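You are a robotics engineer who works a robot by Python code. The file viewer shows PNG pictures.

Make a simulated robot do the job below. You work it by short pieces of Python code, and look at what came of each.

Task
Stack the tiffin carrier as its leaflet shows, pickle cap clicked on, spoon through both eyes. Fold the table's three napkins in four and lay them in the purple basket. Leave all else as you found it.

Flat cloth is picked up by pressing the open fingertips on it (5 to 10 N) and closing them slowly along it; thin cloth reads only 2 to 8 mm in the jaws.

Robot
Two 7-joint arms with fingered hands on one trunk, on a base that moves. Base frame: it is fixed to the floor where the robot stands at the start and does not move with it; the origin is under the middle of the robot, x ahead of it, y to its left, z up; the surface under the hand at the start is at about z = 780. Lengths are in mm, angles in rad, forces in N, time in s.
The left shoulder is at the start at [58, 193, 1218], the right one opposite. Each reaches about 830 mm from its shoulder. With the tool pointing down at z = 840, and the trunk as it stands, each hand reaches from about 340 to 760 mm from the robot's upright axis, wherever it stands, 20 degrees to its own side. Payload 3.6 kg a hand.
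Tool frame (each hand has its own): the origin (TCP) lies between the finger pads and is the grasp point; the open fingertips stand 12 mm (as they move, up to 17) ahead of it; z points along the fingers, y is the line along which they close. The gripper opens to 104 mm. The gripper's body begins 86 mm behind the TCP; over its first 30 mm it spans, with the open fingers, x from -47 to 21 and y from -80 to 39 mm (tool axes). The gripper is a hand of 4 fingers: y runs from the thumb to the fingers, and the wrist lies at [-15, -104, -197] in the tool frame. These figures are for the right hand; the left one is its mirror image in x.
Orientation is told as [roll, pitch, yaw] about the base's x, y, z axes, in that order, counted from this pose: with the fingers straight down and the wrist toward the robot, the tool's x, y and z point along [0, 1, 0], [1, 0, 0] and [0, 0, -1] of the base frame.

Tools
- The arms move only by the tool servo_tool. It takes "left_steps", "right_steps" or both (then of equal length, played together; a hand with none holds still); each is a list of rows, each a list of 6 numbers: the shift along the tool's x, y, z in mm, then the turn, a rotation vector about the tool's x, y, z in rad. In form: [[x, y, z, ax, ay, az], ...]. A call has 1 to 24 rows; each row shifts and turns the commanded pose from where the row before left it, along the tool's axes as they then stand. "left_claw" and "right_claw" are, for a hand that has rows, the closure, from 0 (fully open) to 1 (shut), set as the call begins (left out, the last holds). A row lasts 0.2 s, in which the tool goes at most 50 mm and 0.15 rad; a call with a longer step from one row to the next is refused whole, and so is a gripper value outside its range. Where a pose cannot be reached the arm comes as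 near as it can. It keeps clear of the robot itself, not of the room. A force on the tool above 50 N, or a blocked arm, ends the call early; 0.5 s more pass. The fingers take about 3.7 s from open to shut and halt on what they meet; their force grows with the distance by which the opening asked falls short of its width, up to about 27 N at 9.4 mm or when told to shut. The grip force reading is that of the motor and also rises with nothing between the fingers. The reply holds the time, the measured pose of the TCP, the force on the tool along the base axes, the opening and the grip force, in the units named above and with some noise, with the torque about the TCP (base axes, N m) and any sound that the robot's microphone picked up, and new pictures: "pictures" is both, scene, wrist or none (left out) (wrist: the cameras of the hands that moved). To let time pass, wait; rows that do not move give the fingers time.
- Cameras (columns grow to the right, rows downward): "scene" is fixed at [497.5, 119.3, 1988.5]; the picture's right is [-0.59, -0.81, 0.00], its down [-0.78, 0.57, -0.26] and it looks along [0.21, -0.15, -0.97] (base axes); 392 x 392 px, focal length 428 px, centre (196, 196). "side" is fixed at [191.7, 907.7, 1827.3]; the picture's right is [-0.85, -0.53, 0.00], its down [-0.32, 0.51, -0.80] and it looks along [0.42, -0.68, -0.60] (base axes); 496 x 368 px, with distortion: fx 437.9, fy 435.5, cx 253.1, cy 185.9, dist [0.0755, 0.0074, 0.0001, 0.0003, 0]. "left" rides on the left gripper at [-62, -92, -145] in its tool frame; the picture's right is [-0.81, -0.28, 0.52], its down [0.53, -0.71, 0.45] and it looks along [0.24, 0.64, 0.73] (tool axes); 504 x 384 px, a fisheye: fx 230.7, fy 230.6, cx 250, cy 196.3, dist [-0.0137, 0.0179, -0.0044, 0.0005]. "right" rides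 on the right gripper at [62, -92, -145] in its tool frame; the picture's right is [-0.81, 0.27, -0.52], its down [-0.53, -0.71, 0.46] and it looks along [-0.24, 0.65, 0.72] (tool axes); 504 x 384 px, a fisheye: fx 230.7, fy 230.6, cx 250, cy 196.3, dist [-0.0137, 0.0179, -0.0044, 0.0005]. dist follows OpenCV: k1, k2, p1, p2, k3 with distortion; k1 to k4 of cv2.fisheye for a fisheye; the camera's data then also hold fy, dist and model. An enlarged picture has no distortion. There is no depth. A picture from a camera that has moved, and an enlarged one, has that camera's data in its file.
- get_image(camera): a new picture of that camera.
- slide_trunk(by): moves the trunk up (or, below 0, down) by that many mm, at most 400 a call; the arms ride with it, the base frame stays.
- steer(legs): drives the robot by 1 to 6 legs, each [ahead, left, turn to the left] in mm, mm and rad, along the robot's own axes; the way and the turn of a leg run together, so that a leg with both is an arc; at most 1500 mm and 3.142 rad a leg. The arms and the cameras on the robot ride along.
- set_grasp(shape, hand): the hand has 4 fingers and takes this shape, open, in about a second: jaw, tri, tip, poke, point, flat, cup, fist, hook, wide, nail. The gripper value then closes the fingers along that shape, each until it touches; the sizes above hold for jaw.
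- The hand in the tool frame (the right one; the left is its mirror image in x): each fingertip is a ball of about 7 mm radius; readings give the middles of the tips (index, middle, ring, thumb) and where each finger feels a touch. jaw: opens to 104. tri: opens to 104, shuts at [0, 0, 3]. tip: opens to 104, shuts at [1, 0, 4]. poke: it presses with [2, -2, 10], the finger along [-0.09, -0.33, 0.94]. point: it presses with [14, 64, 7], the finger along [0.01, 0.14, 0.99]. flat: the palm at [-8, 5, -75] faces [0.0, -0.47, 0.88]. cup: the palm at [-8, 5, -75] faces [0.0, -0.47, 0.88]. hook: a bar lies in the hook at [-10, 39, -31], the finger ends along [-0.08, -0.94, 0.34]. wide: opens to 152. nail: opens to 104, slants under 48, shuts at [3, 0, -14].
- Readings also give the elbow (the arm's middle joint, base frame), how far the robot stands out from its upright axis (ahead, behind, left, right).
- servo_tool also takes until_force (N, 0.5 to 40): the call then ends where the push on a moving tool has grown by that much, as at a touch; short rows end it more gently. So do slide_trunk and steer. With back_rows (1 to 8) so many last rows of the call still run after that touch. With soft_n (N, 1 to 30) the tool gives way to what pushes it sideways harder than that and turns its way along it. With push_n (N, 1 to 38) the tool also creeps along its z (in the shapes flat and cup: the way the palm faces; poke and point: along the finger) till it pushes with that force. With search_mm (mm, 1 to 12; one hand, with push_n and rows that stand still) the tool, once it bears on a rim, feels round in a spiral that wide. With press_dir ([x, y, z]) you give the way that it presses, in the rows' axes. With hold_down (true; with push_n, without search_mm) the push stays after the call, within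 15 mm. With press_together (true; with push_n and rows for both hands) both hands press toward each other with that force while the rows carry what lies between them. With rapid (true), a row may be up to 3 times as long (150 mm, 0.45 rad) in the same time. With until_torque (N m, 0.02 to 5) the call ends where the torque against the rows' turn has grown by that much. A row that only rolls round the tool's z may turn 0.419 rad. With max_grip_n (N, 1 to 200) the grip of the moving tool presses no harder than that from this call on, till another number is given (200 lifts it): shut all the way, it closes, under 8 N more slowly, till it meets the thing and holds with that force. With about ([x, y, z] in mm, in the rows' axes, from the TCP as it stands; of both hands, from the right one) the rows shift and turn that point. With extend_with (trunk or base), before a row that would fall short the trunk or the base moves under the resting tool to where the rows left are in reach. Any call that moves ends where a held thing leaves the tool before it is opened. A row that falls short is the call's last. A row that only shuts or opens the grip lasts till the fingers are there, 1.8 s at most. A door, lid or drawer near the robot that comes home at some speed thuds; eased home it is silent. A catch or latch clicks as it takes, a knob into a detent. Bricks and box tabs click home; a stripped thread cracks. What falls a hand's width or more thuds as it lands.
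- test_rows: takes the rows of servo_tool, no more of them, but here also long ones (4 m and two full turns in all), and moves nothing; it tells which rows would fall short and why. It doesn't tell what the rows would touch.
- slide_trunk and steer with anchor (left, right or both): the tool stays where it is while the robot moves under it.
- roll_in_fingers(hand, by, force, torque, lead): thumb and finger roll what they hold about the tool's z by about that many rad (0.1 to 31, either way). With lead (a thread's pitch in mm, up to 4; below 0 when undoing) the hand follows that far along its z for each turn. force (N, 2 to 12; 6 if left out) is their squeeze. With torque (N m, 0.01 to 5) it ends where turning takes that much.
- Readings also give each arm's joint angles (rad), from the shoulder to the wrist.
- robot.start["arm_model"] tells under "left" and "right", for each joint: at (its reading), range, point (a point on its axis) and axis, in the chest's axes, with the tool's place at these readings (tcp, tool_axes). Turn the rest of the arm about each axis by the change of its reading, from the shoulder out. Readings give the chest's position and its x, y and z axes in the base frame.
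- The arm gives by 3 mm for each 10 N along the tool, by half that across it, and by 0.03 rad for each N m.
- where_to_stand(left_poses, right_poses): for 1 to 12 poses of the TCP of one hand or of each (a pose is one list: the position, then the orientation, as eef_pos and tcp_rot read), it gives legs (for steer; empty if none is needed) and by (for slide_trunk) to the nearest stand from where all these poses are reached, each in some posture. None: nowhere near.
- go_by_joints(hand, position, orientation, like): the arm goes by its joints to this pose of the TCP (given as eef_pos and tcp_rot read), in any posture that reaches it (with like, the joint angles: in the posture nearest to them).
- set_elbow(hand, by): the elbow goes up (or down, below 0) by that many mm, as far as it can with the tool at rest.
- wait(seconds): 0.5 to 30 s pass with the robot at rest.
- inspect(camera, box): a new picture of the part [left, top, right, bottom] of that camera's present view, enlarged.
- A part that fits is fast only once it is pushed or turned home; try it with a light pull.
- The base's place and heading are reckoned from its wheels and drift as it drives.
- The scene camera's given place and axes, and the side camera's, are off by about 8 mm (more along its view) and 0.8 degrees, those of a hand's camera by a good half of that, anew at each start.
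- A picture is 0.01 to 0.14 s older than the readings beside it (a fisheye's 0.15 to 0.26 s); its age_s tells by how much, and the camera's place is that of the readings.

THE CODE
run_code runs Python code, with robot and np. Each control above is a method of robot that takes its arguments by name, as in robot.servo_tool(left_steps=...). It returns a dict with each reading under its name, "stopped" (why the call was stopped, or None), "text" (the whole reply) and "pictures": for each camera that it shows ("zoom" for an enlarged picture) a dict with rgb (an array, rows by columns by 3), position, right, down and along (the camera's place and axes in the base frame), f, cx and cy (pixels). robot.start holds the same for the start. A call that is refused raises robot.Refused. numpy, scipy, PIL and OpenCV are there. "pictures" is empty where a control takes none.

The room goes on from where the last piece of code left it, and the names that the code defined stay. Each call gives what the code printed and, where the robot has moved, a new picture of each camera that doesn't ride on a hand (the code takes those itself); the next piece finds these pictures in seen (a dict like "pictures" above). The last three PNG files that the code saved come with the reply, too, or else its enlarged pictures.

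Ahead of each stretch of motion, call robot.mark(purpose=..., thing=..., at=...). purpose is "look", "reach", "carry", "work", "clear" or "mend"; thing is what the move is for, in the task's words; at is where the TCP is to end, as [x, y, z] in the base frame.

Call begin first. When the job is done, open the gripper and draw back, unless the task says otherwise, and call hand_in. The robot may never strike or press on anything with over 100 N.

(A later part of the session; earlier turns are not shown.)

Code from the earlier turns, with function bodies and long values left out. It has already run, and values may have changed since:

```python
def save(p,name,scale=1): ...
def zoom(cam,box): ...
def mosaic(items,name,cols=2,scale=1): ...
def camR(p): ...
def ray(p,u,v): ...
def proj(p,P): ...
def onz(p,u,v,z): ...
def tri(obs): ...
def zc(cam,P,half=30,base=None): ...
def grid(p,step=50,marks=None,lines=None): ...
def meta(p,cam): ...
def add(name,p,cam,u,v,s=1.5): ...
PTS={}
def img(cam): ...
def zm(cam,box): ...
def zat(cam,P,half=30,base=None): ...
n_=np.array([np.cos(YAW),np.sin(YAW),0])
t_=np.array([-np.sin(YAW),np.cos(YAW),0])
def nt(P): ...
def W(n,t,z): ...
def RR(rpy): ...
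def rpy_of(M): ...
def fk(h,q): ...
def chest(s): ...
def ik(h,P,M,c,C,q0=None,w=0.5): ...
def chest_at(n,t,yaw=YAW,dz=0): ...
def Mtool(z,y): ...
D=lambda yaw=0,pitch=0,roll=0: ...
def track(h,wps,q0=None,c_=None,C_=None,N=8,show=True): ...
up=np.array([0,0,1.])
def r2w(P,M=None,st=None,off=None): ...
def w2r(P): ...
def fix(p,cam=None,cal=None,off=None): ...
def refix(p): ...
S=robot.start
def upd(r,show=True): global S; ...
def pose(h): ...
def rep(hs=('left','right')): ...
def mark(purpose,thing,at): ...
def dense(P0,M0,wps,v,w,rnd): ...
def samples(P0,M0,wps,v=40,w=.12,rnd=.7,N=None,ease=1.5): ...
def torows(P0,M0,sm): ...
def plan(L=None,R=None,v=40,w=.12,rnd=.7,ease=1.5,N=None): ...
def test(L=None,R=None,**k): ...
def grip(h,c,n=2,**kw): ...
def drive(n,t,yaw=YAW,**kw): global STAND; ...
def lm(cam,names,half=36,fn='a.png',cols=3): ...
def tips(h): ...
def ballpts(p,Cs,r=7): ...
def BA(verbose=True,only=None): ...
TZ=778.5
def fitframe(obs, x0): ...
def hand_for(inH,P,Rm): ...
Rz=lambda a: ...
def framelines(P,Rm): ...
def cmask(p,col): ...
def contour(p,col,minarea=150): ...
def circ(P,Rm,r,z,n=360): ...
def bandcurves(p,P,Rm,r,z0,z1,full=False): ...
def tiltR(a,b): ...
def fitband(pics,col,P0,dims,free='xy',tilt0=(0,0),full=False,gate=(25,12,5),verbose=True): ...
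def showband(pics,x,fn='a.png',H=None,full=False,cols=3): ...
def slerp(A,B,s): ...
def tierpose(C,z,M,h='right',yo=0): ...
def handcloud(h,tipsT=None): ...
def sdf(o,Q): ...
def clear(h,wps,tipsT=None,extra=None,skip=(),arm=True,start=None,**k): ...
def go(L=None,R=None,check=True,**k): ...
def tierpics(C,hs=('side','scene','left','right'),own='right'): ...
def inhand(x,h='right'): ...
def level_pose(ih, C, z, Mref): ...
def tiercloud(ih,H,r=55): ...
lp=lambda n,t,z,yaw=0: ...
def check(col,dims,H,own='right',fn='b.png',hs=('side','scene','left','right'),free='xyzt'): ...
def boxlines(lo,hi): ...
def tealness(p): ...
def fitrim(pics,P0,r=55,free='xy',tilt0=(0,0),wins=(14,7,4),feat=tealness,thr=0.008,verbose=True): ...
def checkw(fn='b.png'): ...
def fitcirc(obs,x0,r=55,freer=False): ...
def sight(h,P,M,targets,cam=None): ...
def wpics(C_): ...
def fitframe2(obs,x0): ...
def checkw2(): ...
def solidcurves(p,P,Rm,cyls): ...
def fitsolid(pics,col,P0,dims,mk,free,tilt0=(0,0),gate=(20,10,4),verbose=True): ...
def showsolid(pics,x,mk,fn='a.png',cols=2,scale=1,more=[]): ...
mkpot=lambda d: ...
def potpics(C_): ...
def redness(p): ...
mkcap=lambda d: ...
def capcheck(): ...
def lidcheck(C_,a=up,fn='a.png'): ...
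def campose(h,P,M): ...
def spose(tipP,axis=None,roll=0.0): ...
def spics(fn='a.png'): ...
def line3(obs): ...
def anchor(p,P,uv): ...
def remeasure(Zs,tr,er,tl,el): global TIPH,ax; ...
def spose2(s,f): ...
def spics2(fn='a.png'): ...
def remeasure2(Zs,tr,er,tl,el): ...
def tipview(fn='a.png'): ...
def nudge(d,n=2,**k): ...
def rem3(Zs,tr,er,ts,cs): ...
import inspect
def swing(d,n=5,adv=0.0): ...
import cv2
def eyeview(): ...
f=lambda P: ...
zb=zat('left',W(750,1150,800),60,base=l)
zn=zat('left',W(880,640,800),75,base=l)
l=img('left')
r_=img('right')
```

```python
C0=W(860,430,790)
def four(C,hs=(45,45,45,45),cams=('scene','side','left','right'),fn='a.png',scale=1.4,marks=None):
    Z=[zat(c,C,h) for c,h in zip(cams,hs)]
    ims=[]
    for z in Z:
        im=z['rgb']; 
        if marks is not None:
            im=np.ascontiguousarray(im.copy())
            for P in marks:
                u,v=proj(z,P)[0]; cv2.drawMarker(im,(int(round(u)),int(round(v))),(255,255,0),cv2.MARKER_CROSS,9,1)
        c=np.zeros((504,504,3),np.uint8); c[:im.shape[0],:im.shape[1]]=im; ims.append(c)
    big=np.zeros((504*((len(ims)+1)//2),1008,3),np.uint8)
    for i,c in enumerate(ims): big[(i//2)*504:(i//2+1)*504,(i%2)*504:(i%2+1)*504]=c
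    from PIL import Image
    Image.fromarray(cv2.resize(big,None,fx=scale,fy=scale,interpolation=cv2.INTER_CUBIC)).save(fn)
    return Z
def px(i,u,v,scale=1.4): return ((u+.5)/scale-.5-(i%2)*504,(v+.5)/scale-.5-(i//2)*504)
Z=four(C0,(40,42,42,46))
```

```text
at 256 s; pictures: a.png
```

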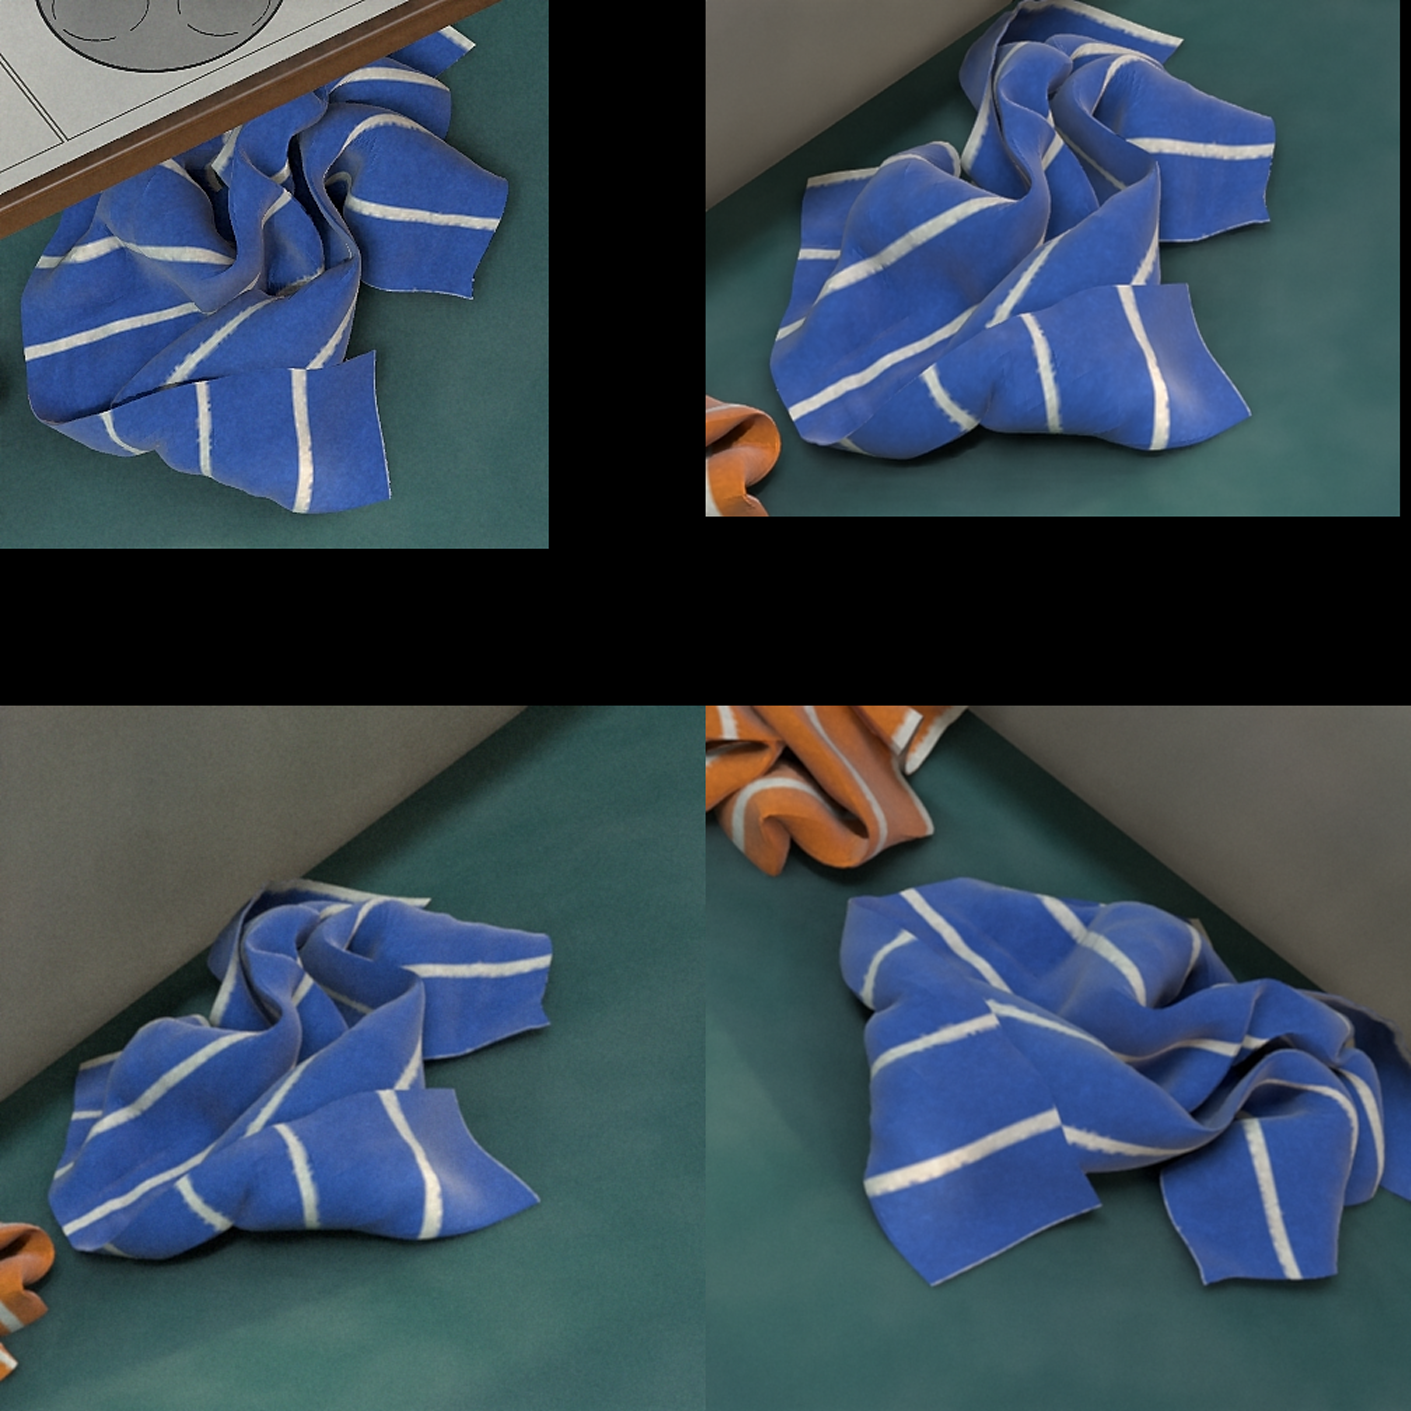

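```python
cams=('scene','side','left','right')
F={'b1':[(375,351),(1187,284),(455,1090),(1101,1207)],'b1f':[(391,498),(1251,414),(540,1201),(932,1285)],'b2':[(473,297),(1269,220),(549,1024),(1204,1284)],'b3':[(475,45),(1182,40),(430,901),None],'b4':[None,(808,179),(77,1065),None],
 'bs1':[(299,370),(1126,286),(387,1091),(1058,1118)],'bs2':[(497,223),(1273,151),(549,963),(1294,1278)]}
for k,v in F.items():
    for i,uv in enumerate(v):
        if uv: add(k,Z[i],cams[i],*px(i,*uv),1.5)
BA(only=list(F))
```

```text
scene [-1.7  1.8  4.5] [-0.81, -0.39, -0.19]
side [ 1.5 -2.4 -7.2] [0.34, -0.15, -0.36]
left [ -2.6  -1.5 -11.5] [-1.0, -0.02, 0.02]
right [-5.5 -2.3 -9.4] [0.17, 0.15, 0.2]
stand 1 [-3.8  2.3  0.1] 0.33
stand 2 [-1.2 11.8  0.1] 0.66
b1 [813.5 404.9 788.5] [('sc', 0.9), ('si', 0.5), ('le', 0.3), ('ri', 1.2)]
b1f [757.  425.3 778.6] [('sc', 0.3), ('si', 0.4), ('le', 0.5), ('ri', 0.3)]
b2 [817.3 361.2 783.7] [('sc', 0.6), ('si', 0.4), ('le', 0.4), ('ri', 0.9)]
b3 [919.  317.1 778.7] [('sc', 0.1), ('si', 0.6), ('le', 0.5)]
b4 [965.  466.  786.9] [('si', 0.9), ('le', 1.1)]
bs1 [813.9 431.6 810.9] [('sc', 0.7), ('si', 0.8), ('le', 0.7), ('ri', 0.5)]
bs2 [840.1 338.5 787.5] [('sc', 0.8), ('si', 0.4), ('le', 0.4), ('ri', 0.3)]
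at 256 s; pictures: none, as the robot has not moved
```

```python
print(S['right_fingertips']); rep()
def dirv(yaw): return np.cos(yaw)*n_+np.sin(yaw)*t_
b2=PTS['b2'].copy(); yw=0.12
T=b2+25*dirv(yw); T[2]=TZ+45
Rw=[(W(700,335,930),D(yw,-0.1)),(T,D(yw))]
clear('right',Rw); test(None,Rw+[(T-32*up,D(yw))])
```

```text
[[8.7, 25.6, 4.0], [-8.8, 25.4, 2.2], [-25.0, -7.1, -54.6], [-1.4, -26.7, 2.7]]
left nt [ 612.6  747.1 1060. ] rpy [-0.004, -0.15, -0.106] F [-0.   0.2 -0.1] T [-0.05, -0.01, -0.02] open 0.0 g 3.7 q [2.19, 1.38, -1.67, 2.43, 0.99, -1.16, 1.08] el [ 322.2 1006.5 1226. ]
right nt [ 610.1  287.5 1069.9] rpy [0.002, -0.154, 0.147] F [0.1 0.  0.6] T [-0.03, 0.06, -0.01] open 36.5 g 0.0 q [1.9, 1.4, -1.32, 2.42, 1.04, -1.19, 0.97] el [ 306.7   18.  1212. ]
t 255.8 stopped: None []
right 11 rows; clearances {'table': (32, 10, 0)} max q4 2.41 ikerr 0.0
12 rows every row is in reach
right fingertips at the last pose, as now bent (base frame): [[912.0, 231.0, 787.0], [912.0, 214.0, 788.0], [879.0, 199.0, 846.0], [860.0, 223.0, 788.0]]
at 256 s; pictures: scene, side
```

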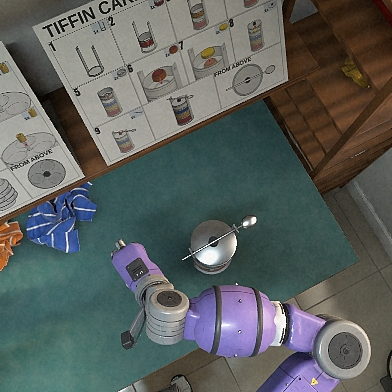

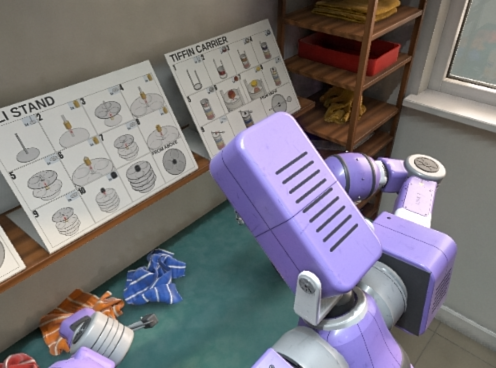

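```python
mark('reach','blue napkin corner',T-32*up)
go(None,Rw,rc=0.70,v=45)
print(S['right_fingertips'],[nt(x) for x in tips('right')])
Z=four(b2+20*dirv(yw),(25,25,25,70),marks=[b2]+[np.r_[x[:2],TZ+2] for x in tips('right')[[0,1,3]]] if isinstance(tips('right'),np.ndarray) else [b2]+[np.r_[tips('right')[i][:2],TZ+2] for i in (0,1,3)])
```

```text
right nt [841.3 365.  823.3] rpy [0.004, 0.005, 0.119] F [0.2 0.2 0.9] T [-0.05, 0.08, -0.01] open 31.0 g 0.1 q [1.62, 0.48, -1.53, 1.05, 0.93, -0.74, 0.7] el [ 496.8  199.5 1107. ]
t 258.3 stopped: None [("right joints allow a turn about the tool's z of", [1.222, -0.349])]
[[9.2, 21.6, 4.1], [-8.4, 21.6, 4.2], [-25.0, -7.1, -54.6], [0.4, -22.2, 2.4]] [array([861.7, 376.7, 819.1]), array([863.8, 359.2, 818.9]), array([837.6, 339.1, 877.8]), array([819.2, 362.7, 821. ])]
at 258 s; pictures: scene, side, a.png
```

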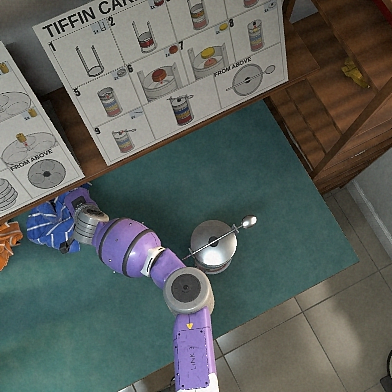

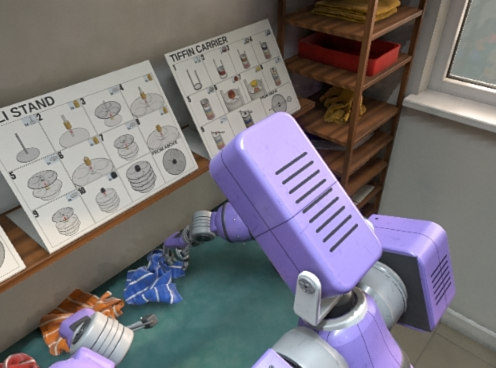

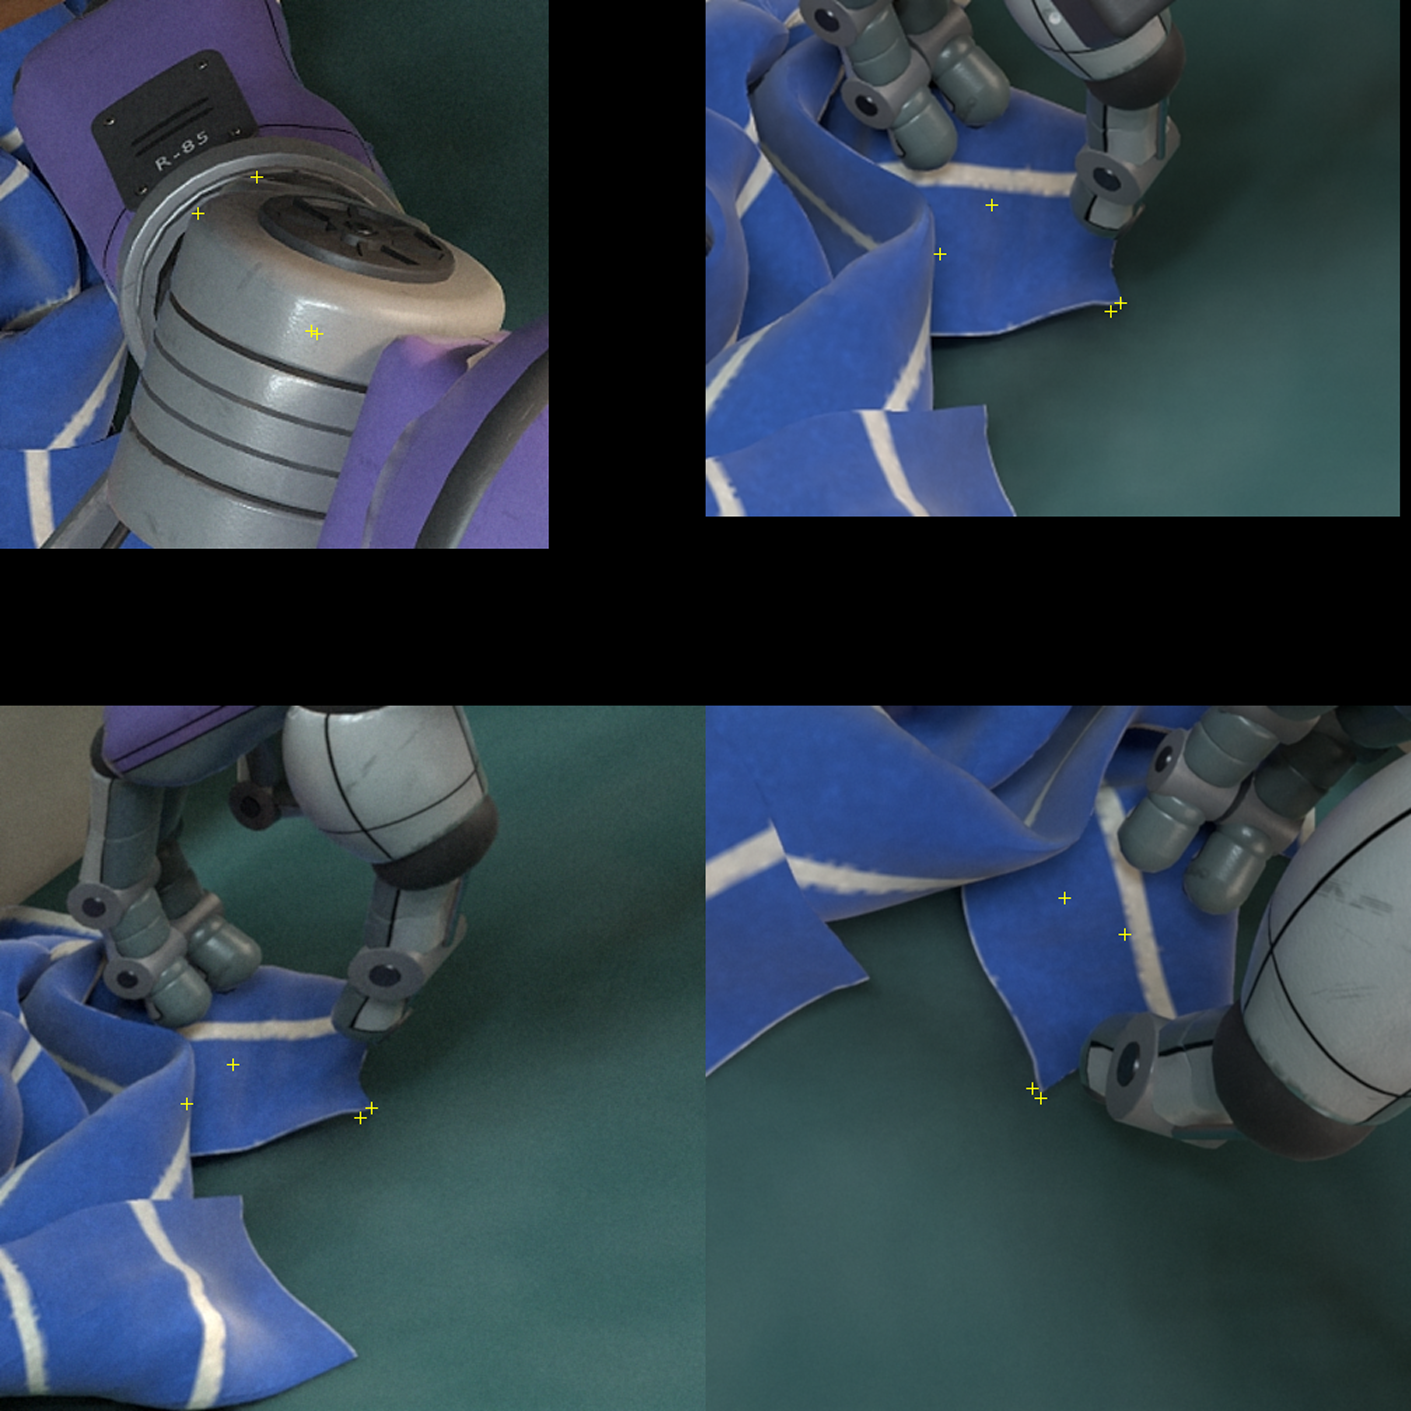

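```python
mark('work','pinch the blue napkin corner',T-32*up)
T2=T+3*dirv(yw); T2[2]=TZ+22
go(None,[(T2,D(yw,-0.035))],v=20,show=False)
upd(robot.servo_tool(right_steps=[[0,0,3,0,0,0]]*5,until_force=4),False); rep(['right'])
upd(robot.servo_tool(right_steps=[[0]*6]*2,push_n=7),False); rep(['right']); print(S['right_fingertips'],[nt(x) for x in tips('right')])
upd(robot.servo_tool(right_steps=[[0]*6]*7,right_claw=1.0,push_n=7),False); rep(['right']); print(S['right_fingertips'])
Z=four(b2+20*dirv(yw),(25,20,20,60))
```

```text
right nt [846.2 364.5 792.8] rpy [-0.005, -0.042, 0.119] F [-0.5 -0.1  1.6] T [-0.03, 0.03, 0.0] open 30.5 g 0.0 q [1.56, 0.44, -1.53, 0.97, 0.84, -0.65, 0.74] el [ 494.1  210.2 1088. ]
t 260.8 stopped: stopped in row 5 (right hand): the force on the tool changed by as much as was asked; the commanded pose now lies on the row's line, as far along as the tool got [("right joints allow a turn about the tool's z of", [1.047, -0.175]), ('stopped in row 5 (right hand)', "the force on the tool changed by as much as was asked; the commanded pose now lies on the row's line, as far along as the tool got")]
right nt [846.6 364.3 792.2] rpy [-0.005, -0.042, 0.119] F [-1.1 -0.4  6. ] T [-0.01, 0.15, 0.0] open 31.5 g 0.1 q [1.55, 0.44, -1.53, 0.96, 0.85, -0.65, 0.73] el [ 494.   211.2 1088. ]
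t 261.4 stopped: None [('left_mean force', [0.26, 0.23, -0.01]), ('right_mean force', [-0.6, -0.25, 3.84]), ('right_touch', [None, None, None, [3.7, -26.7, 11.4]]), ("right joints allow a turn about the tool's z of", [1.047, -0.175])]
[[8.4, 21.7, 3.4], [-8.4, 21.6, 4.2], [-25.0, -7.1, -54.6], [0.4, -22.2, 2.4]] [array([867.3, 375.2, 789.6]), array([869.2, 358.5, 788.9]), array([840.2, 338.6, 846.5]), array([824.7, 362.1, 788.8])]
right nt [846.2 366.  792.9] rpy [-0.004, -0.042, 0.121] F [-1.4  2.2  5.5] T [-0.02, 0.1, -0.01] open 0.0 g 27.3 q [1.55, 0.44, -1.52, 0.97, 0.84, -0.65, 0.73] el [ 494.   211.2 1088. ]
t 264.8 stopped: None [('left_mean force', [0.2, 0.23, -0.03]), ('right_mean force', [-1.73, 1.59, 6.6]), ('right_touch', [None, None, None, [2.1, -15.5, 13.5]]), ("right joints allow a turn about the tool's z of", [1.047, -0.175])]
[[9.2, -1.2, 2.8], [-8.8, 1.1, 4.3], [-25.3, -4.9, -65.0], [-0.9, -12.2, 4.3]]
at 265 s; pictures: scene, side, a.png
```

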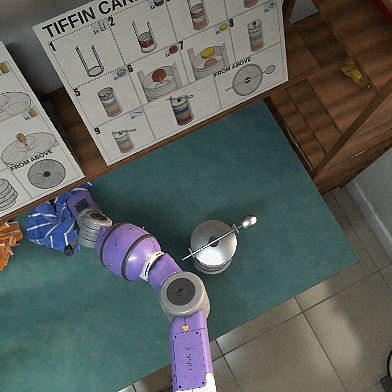

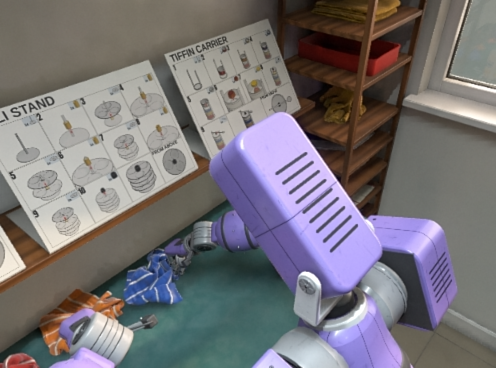

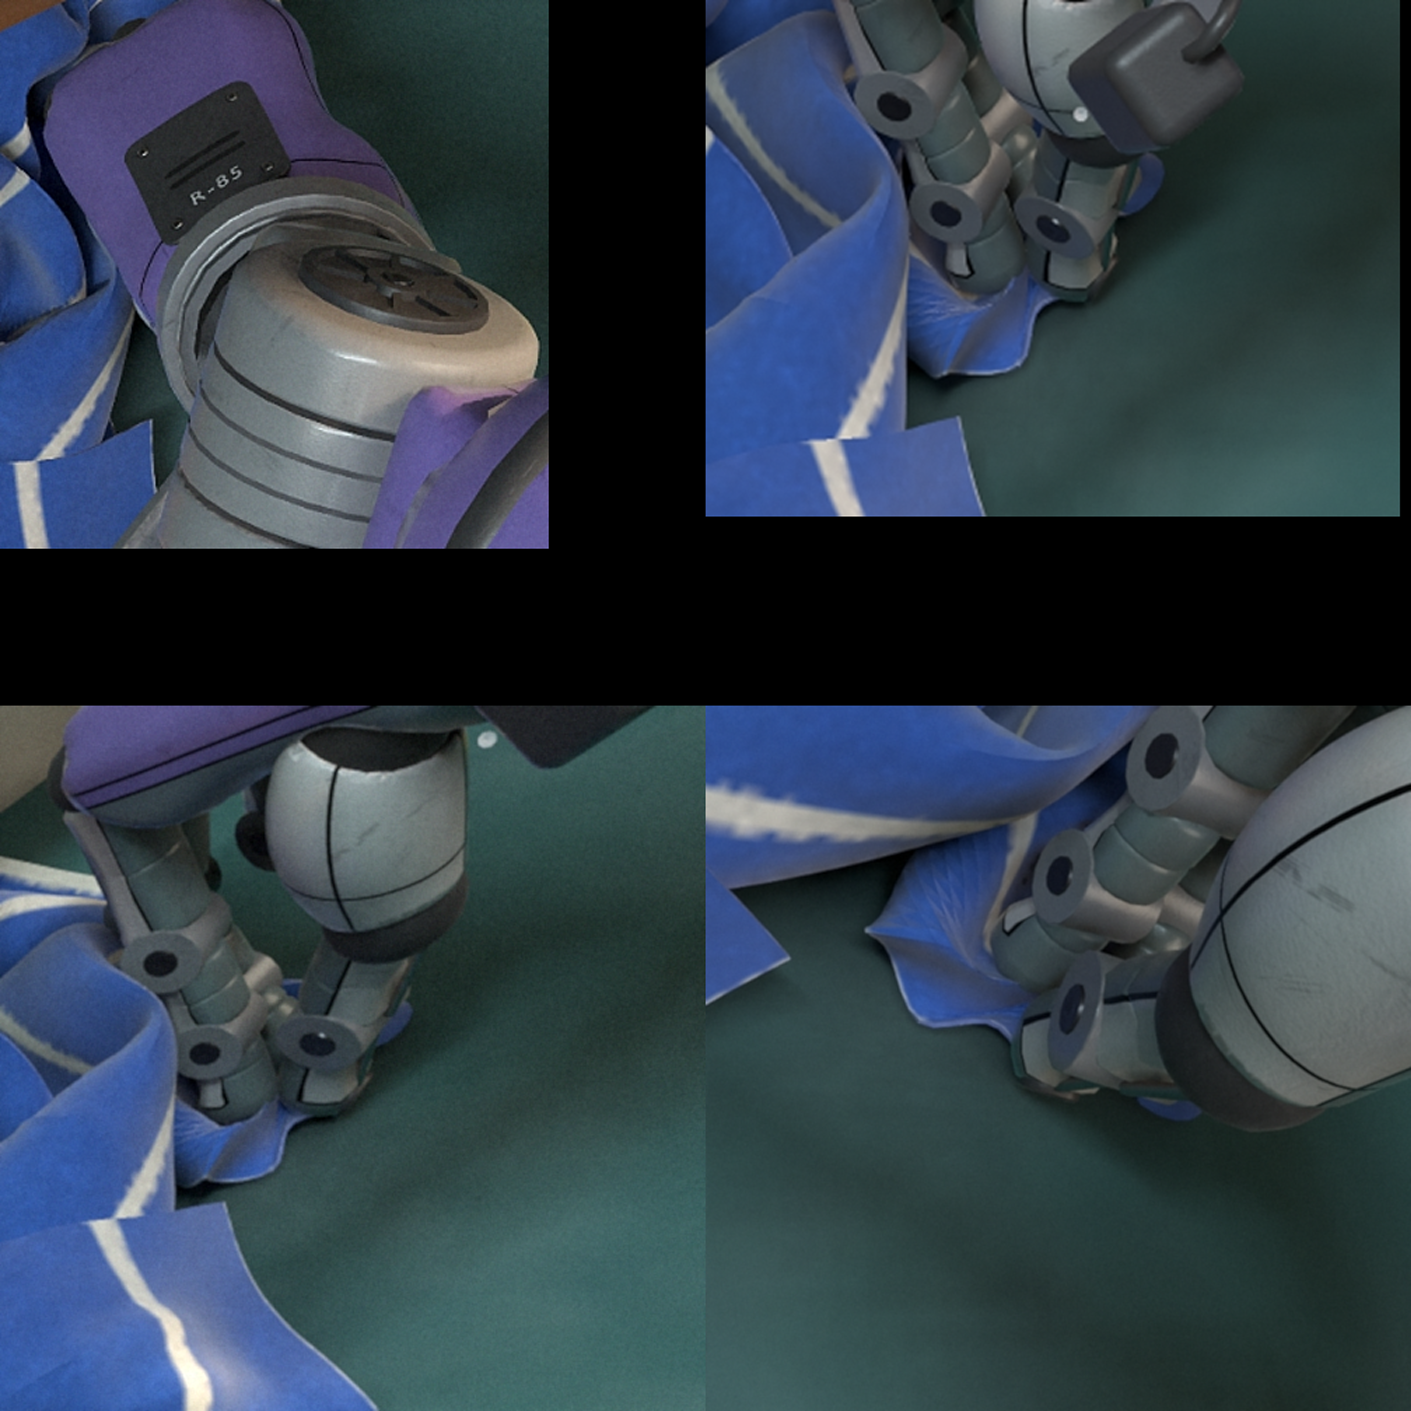

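```python
Pr,Mr=pose('right')
mark('carry','blue napkin',W(760,370,860))
go(None,[(Pr+25*up-3*n_,Mr),(W(760,370,860),D(0.2,-0.1))],v=20)
Z=four(pose('right')[0]-20*up,(50,45,45,90))
```

```text
right nt [760.2 368.2 856.6] rpy [-0.003, -0.094, 0.199] F [0.2 0.2 0.3] T [-0.04, 0.05, -0.02] open 0.0 g 27.3 q [1.55, 0.78, -1.5, 1.66, 0.62, -0.86, 0.99] el [ 447.1  120.2 1111. ]
t 266.9 stopped: None [("right joints allow a turn about the tool's z of", [2.443, -0.524])]
at 267 s; pictures: scene, side, a.png
```

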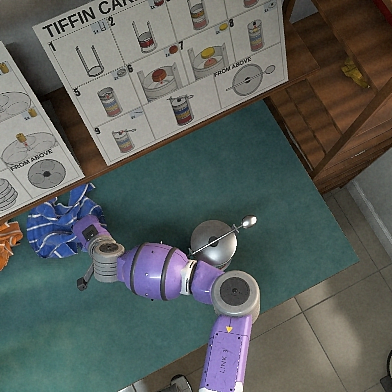

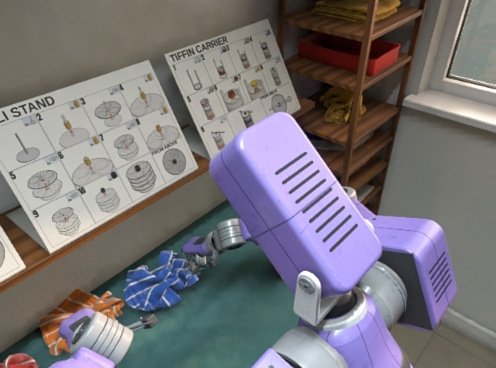

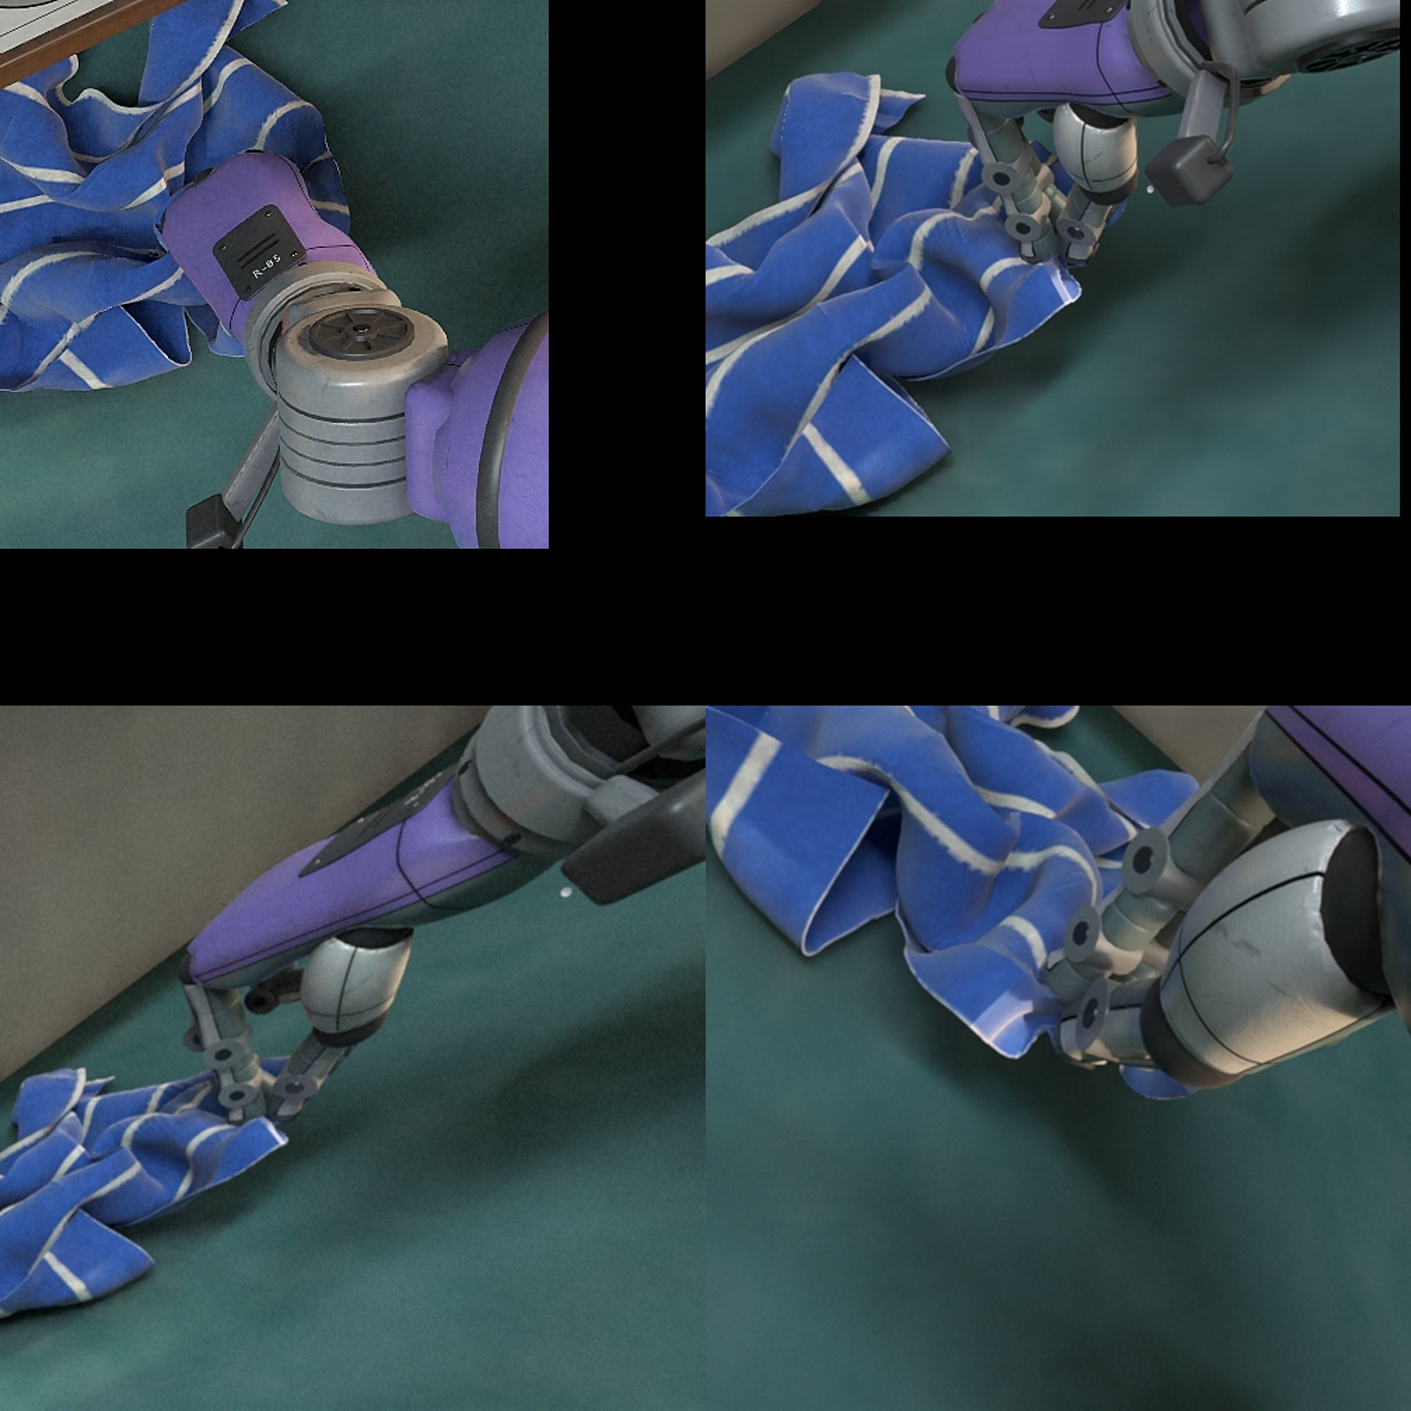

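```python
Rw=[(W(680,390,950),D(0.3,-0.15)),(W(640,430,1090),D(0.5,-0.3)),(W(630,470,1210),D(0.7,-0.45))]
clear('right',Rw); test(None,Rw)
```

```text
right 12 rows; clearances {'spoon': (40, 0, 47)} max q4 2.35 ikerr 0.0
12 rows every row is in reach
right fingertips at the last pose, as now bent (base frame): [[689.0, 368.0, 1207.0], [702.0, 355.0, 1207.0], [679.0, 322.0, 1268.0], [688.0, 355.0, 1202.0]]
at 267 s; pictures: scene, side
```

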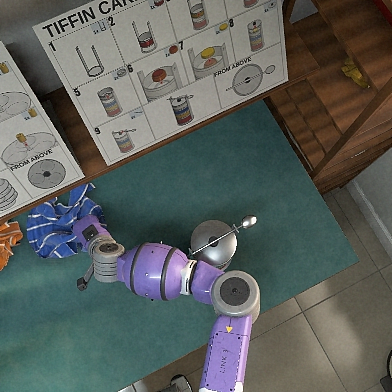

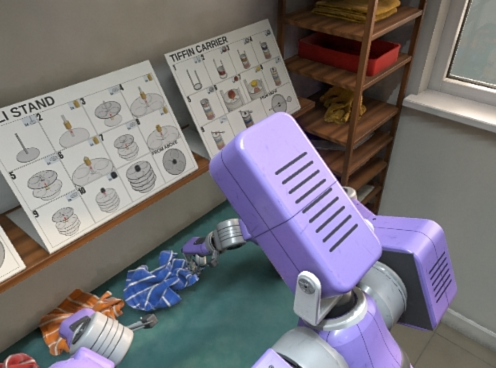

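```python
mark('work','spread the blue napkin',Rw[-1][0])
go(None,Rw,v=35,hold=3)
Z=four(W(630,470,990),(70,110,150,150))
```

```text
right nt [ 629.2  469.1 1210.7] rpy [0.003, -0.454, 0.702] F [-0.   0.1  0.2] T [-0.05, 0.05, -0.02] open 0.0 g 27.5 q [2.06, 0.97, -1.14, 2.28, 1.23, -1.03, 0.75] el [ 421.4   75.8 1238. ]
t 270.4 stopped: None [('left_mean force', [0.14, 0.05, 0.0]), ('right_mean force', [0.06, 0.12, 0.35]), ("right joints allow a turn about the tool's z of", [2.269, -3.665])]
at 271 s; pictures: scene, side, a.png
```

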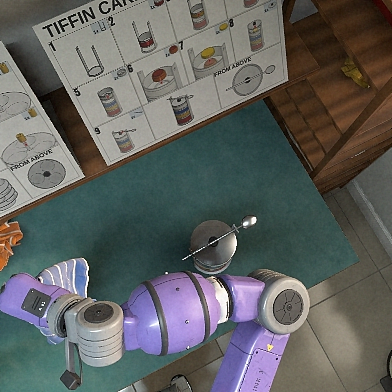

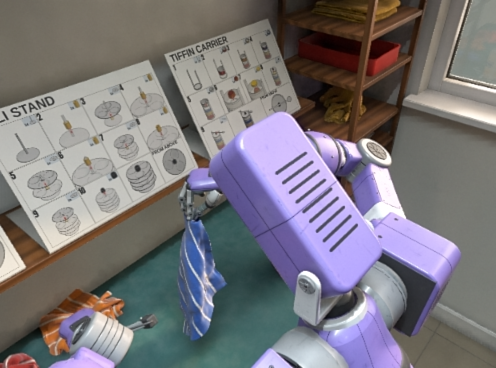

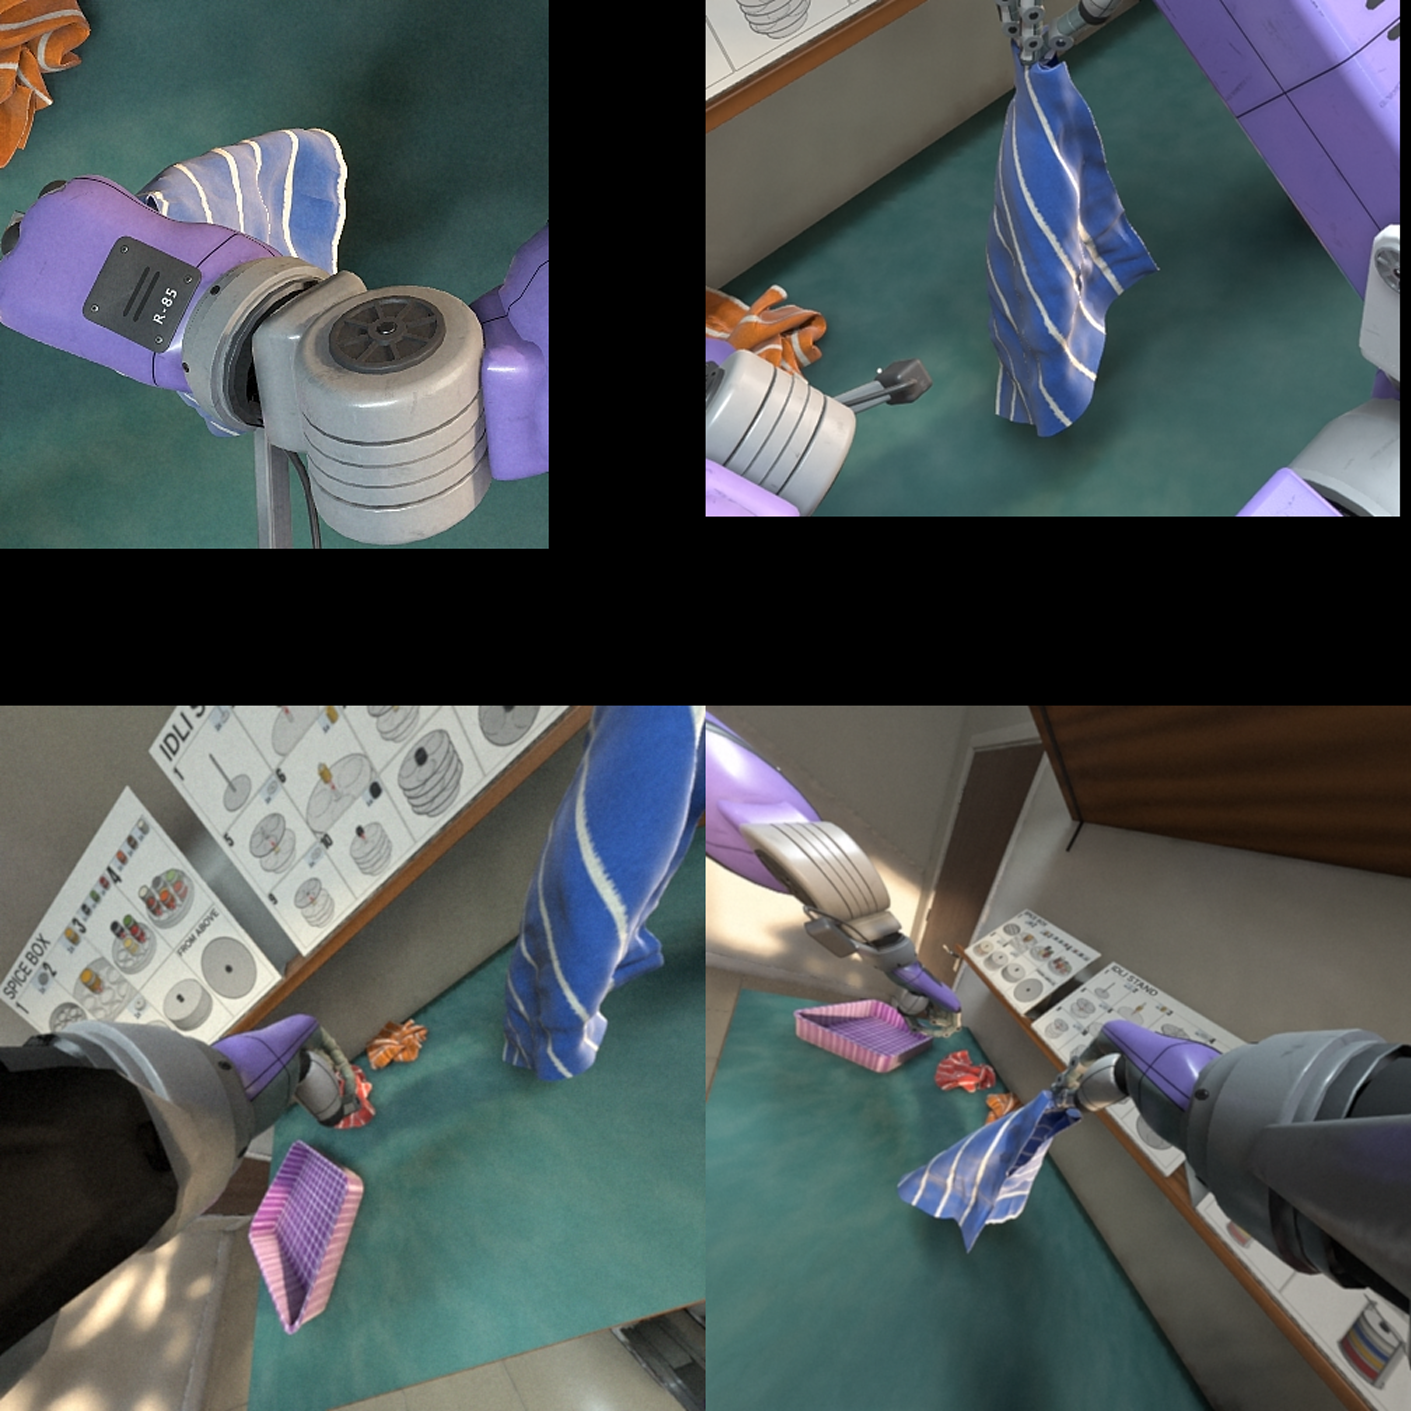

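```python
def T3(Z,obs,scale=1.4):
    P,e=tri([(Z[i],*px(i,u,v,scale)) for i,(u,v) in obs.items()]); print(nt(P),e); return P
B1=T3(Z,{1:(1158,268),3:(968,1251)})
B4=T3(Z,{1:(997,413),2:(503,1062)})
print(np.linalg.norm(B1-pose('right')[0]),np.linalg.norm(B4-pose('right')[0]))
Z=four(B1,(50,50,70,60),marks=[B1])
```

```text
[582.4 405.7 964. ] [5.2, 5.2]
[626.5 543.7 872.4] [1.9, 1.9]
258.987413412404 346.428623803441
at 274 s; pictures: a.png
```

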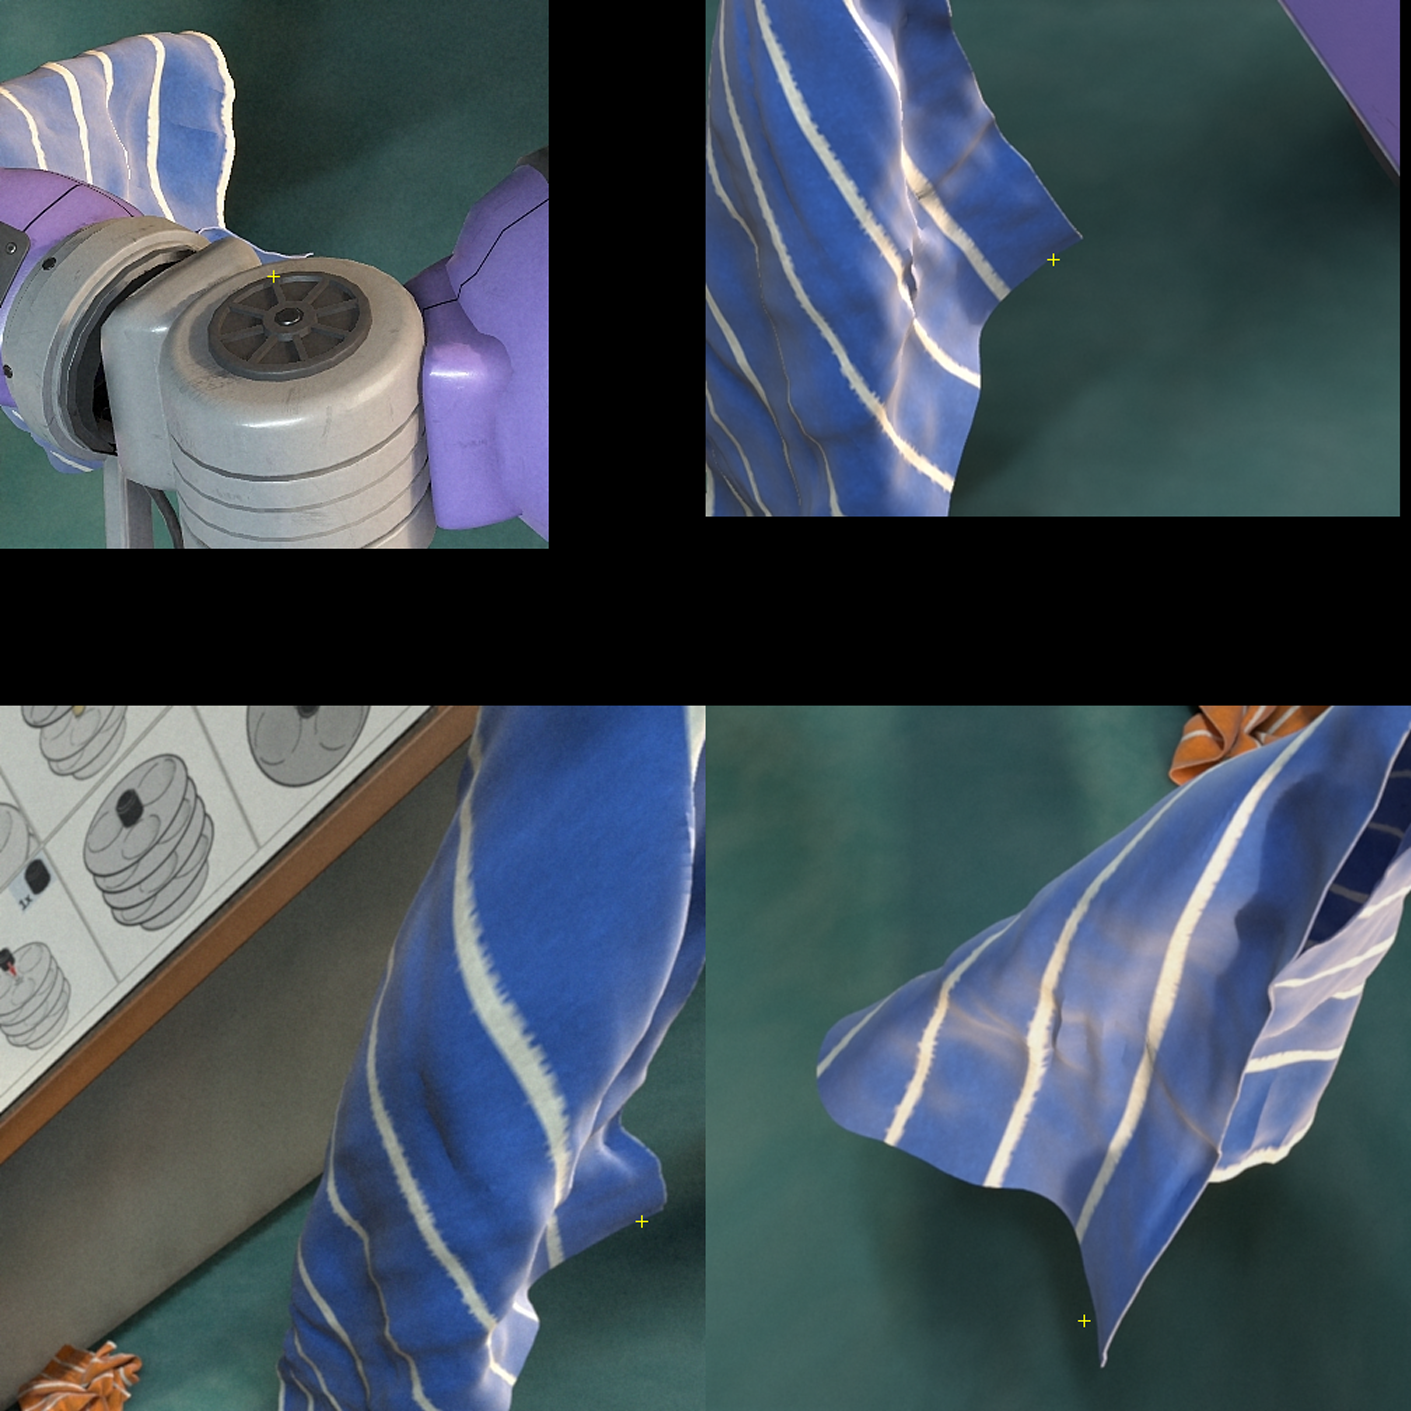

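```python
B1=T3(Z,{0:(312,256),1:(1082,237),2:(664,1208),3:(1103,1365)})
s1=T3(Z,{1:(1007,295),2:(556,1265),3:(1083,1240)})
c1=T3(Z,{1:(995,122),2:(622,1120),3:(1218,1153)})
eA=(c1-B1); eD=(s1-B1); print(np.linalg.norm(eA),np.linalg.norm(eD)); eA/=np.linalg.norm(eA); eD/=np.linalg.norm(eD)
Nf=np.cross(eA,eD); print(nt(eA).round(2).tolist(),nt(eD).round(2).tolist(),nt(Nf).round(2).tolist(),eA@eD)
```

```text
[583.6 390.4 960.2] [1.7, 1.4, 0.4, 2.7]
[593.  422.3 949. ] [2.1, 1.1, 1.5]
[ 604.5  413.7 1021.6] [4.5, 4.3, 3.7]
68.97188462161563 35.08321920476717
[0.3, 0.34, 0.89] [0.27, 0.91, -0.32] [-0.92, 0.34, 0.19] 0.1061204869901092
at 274 s; pictures: none, as the robot has not moved
```

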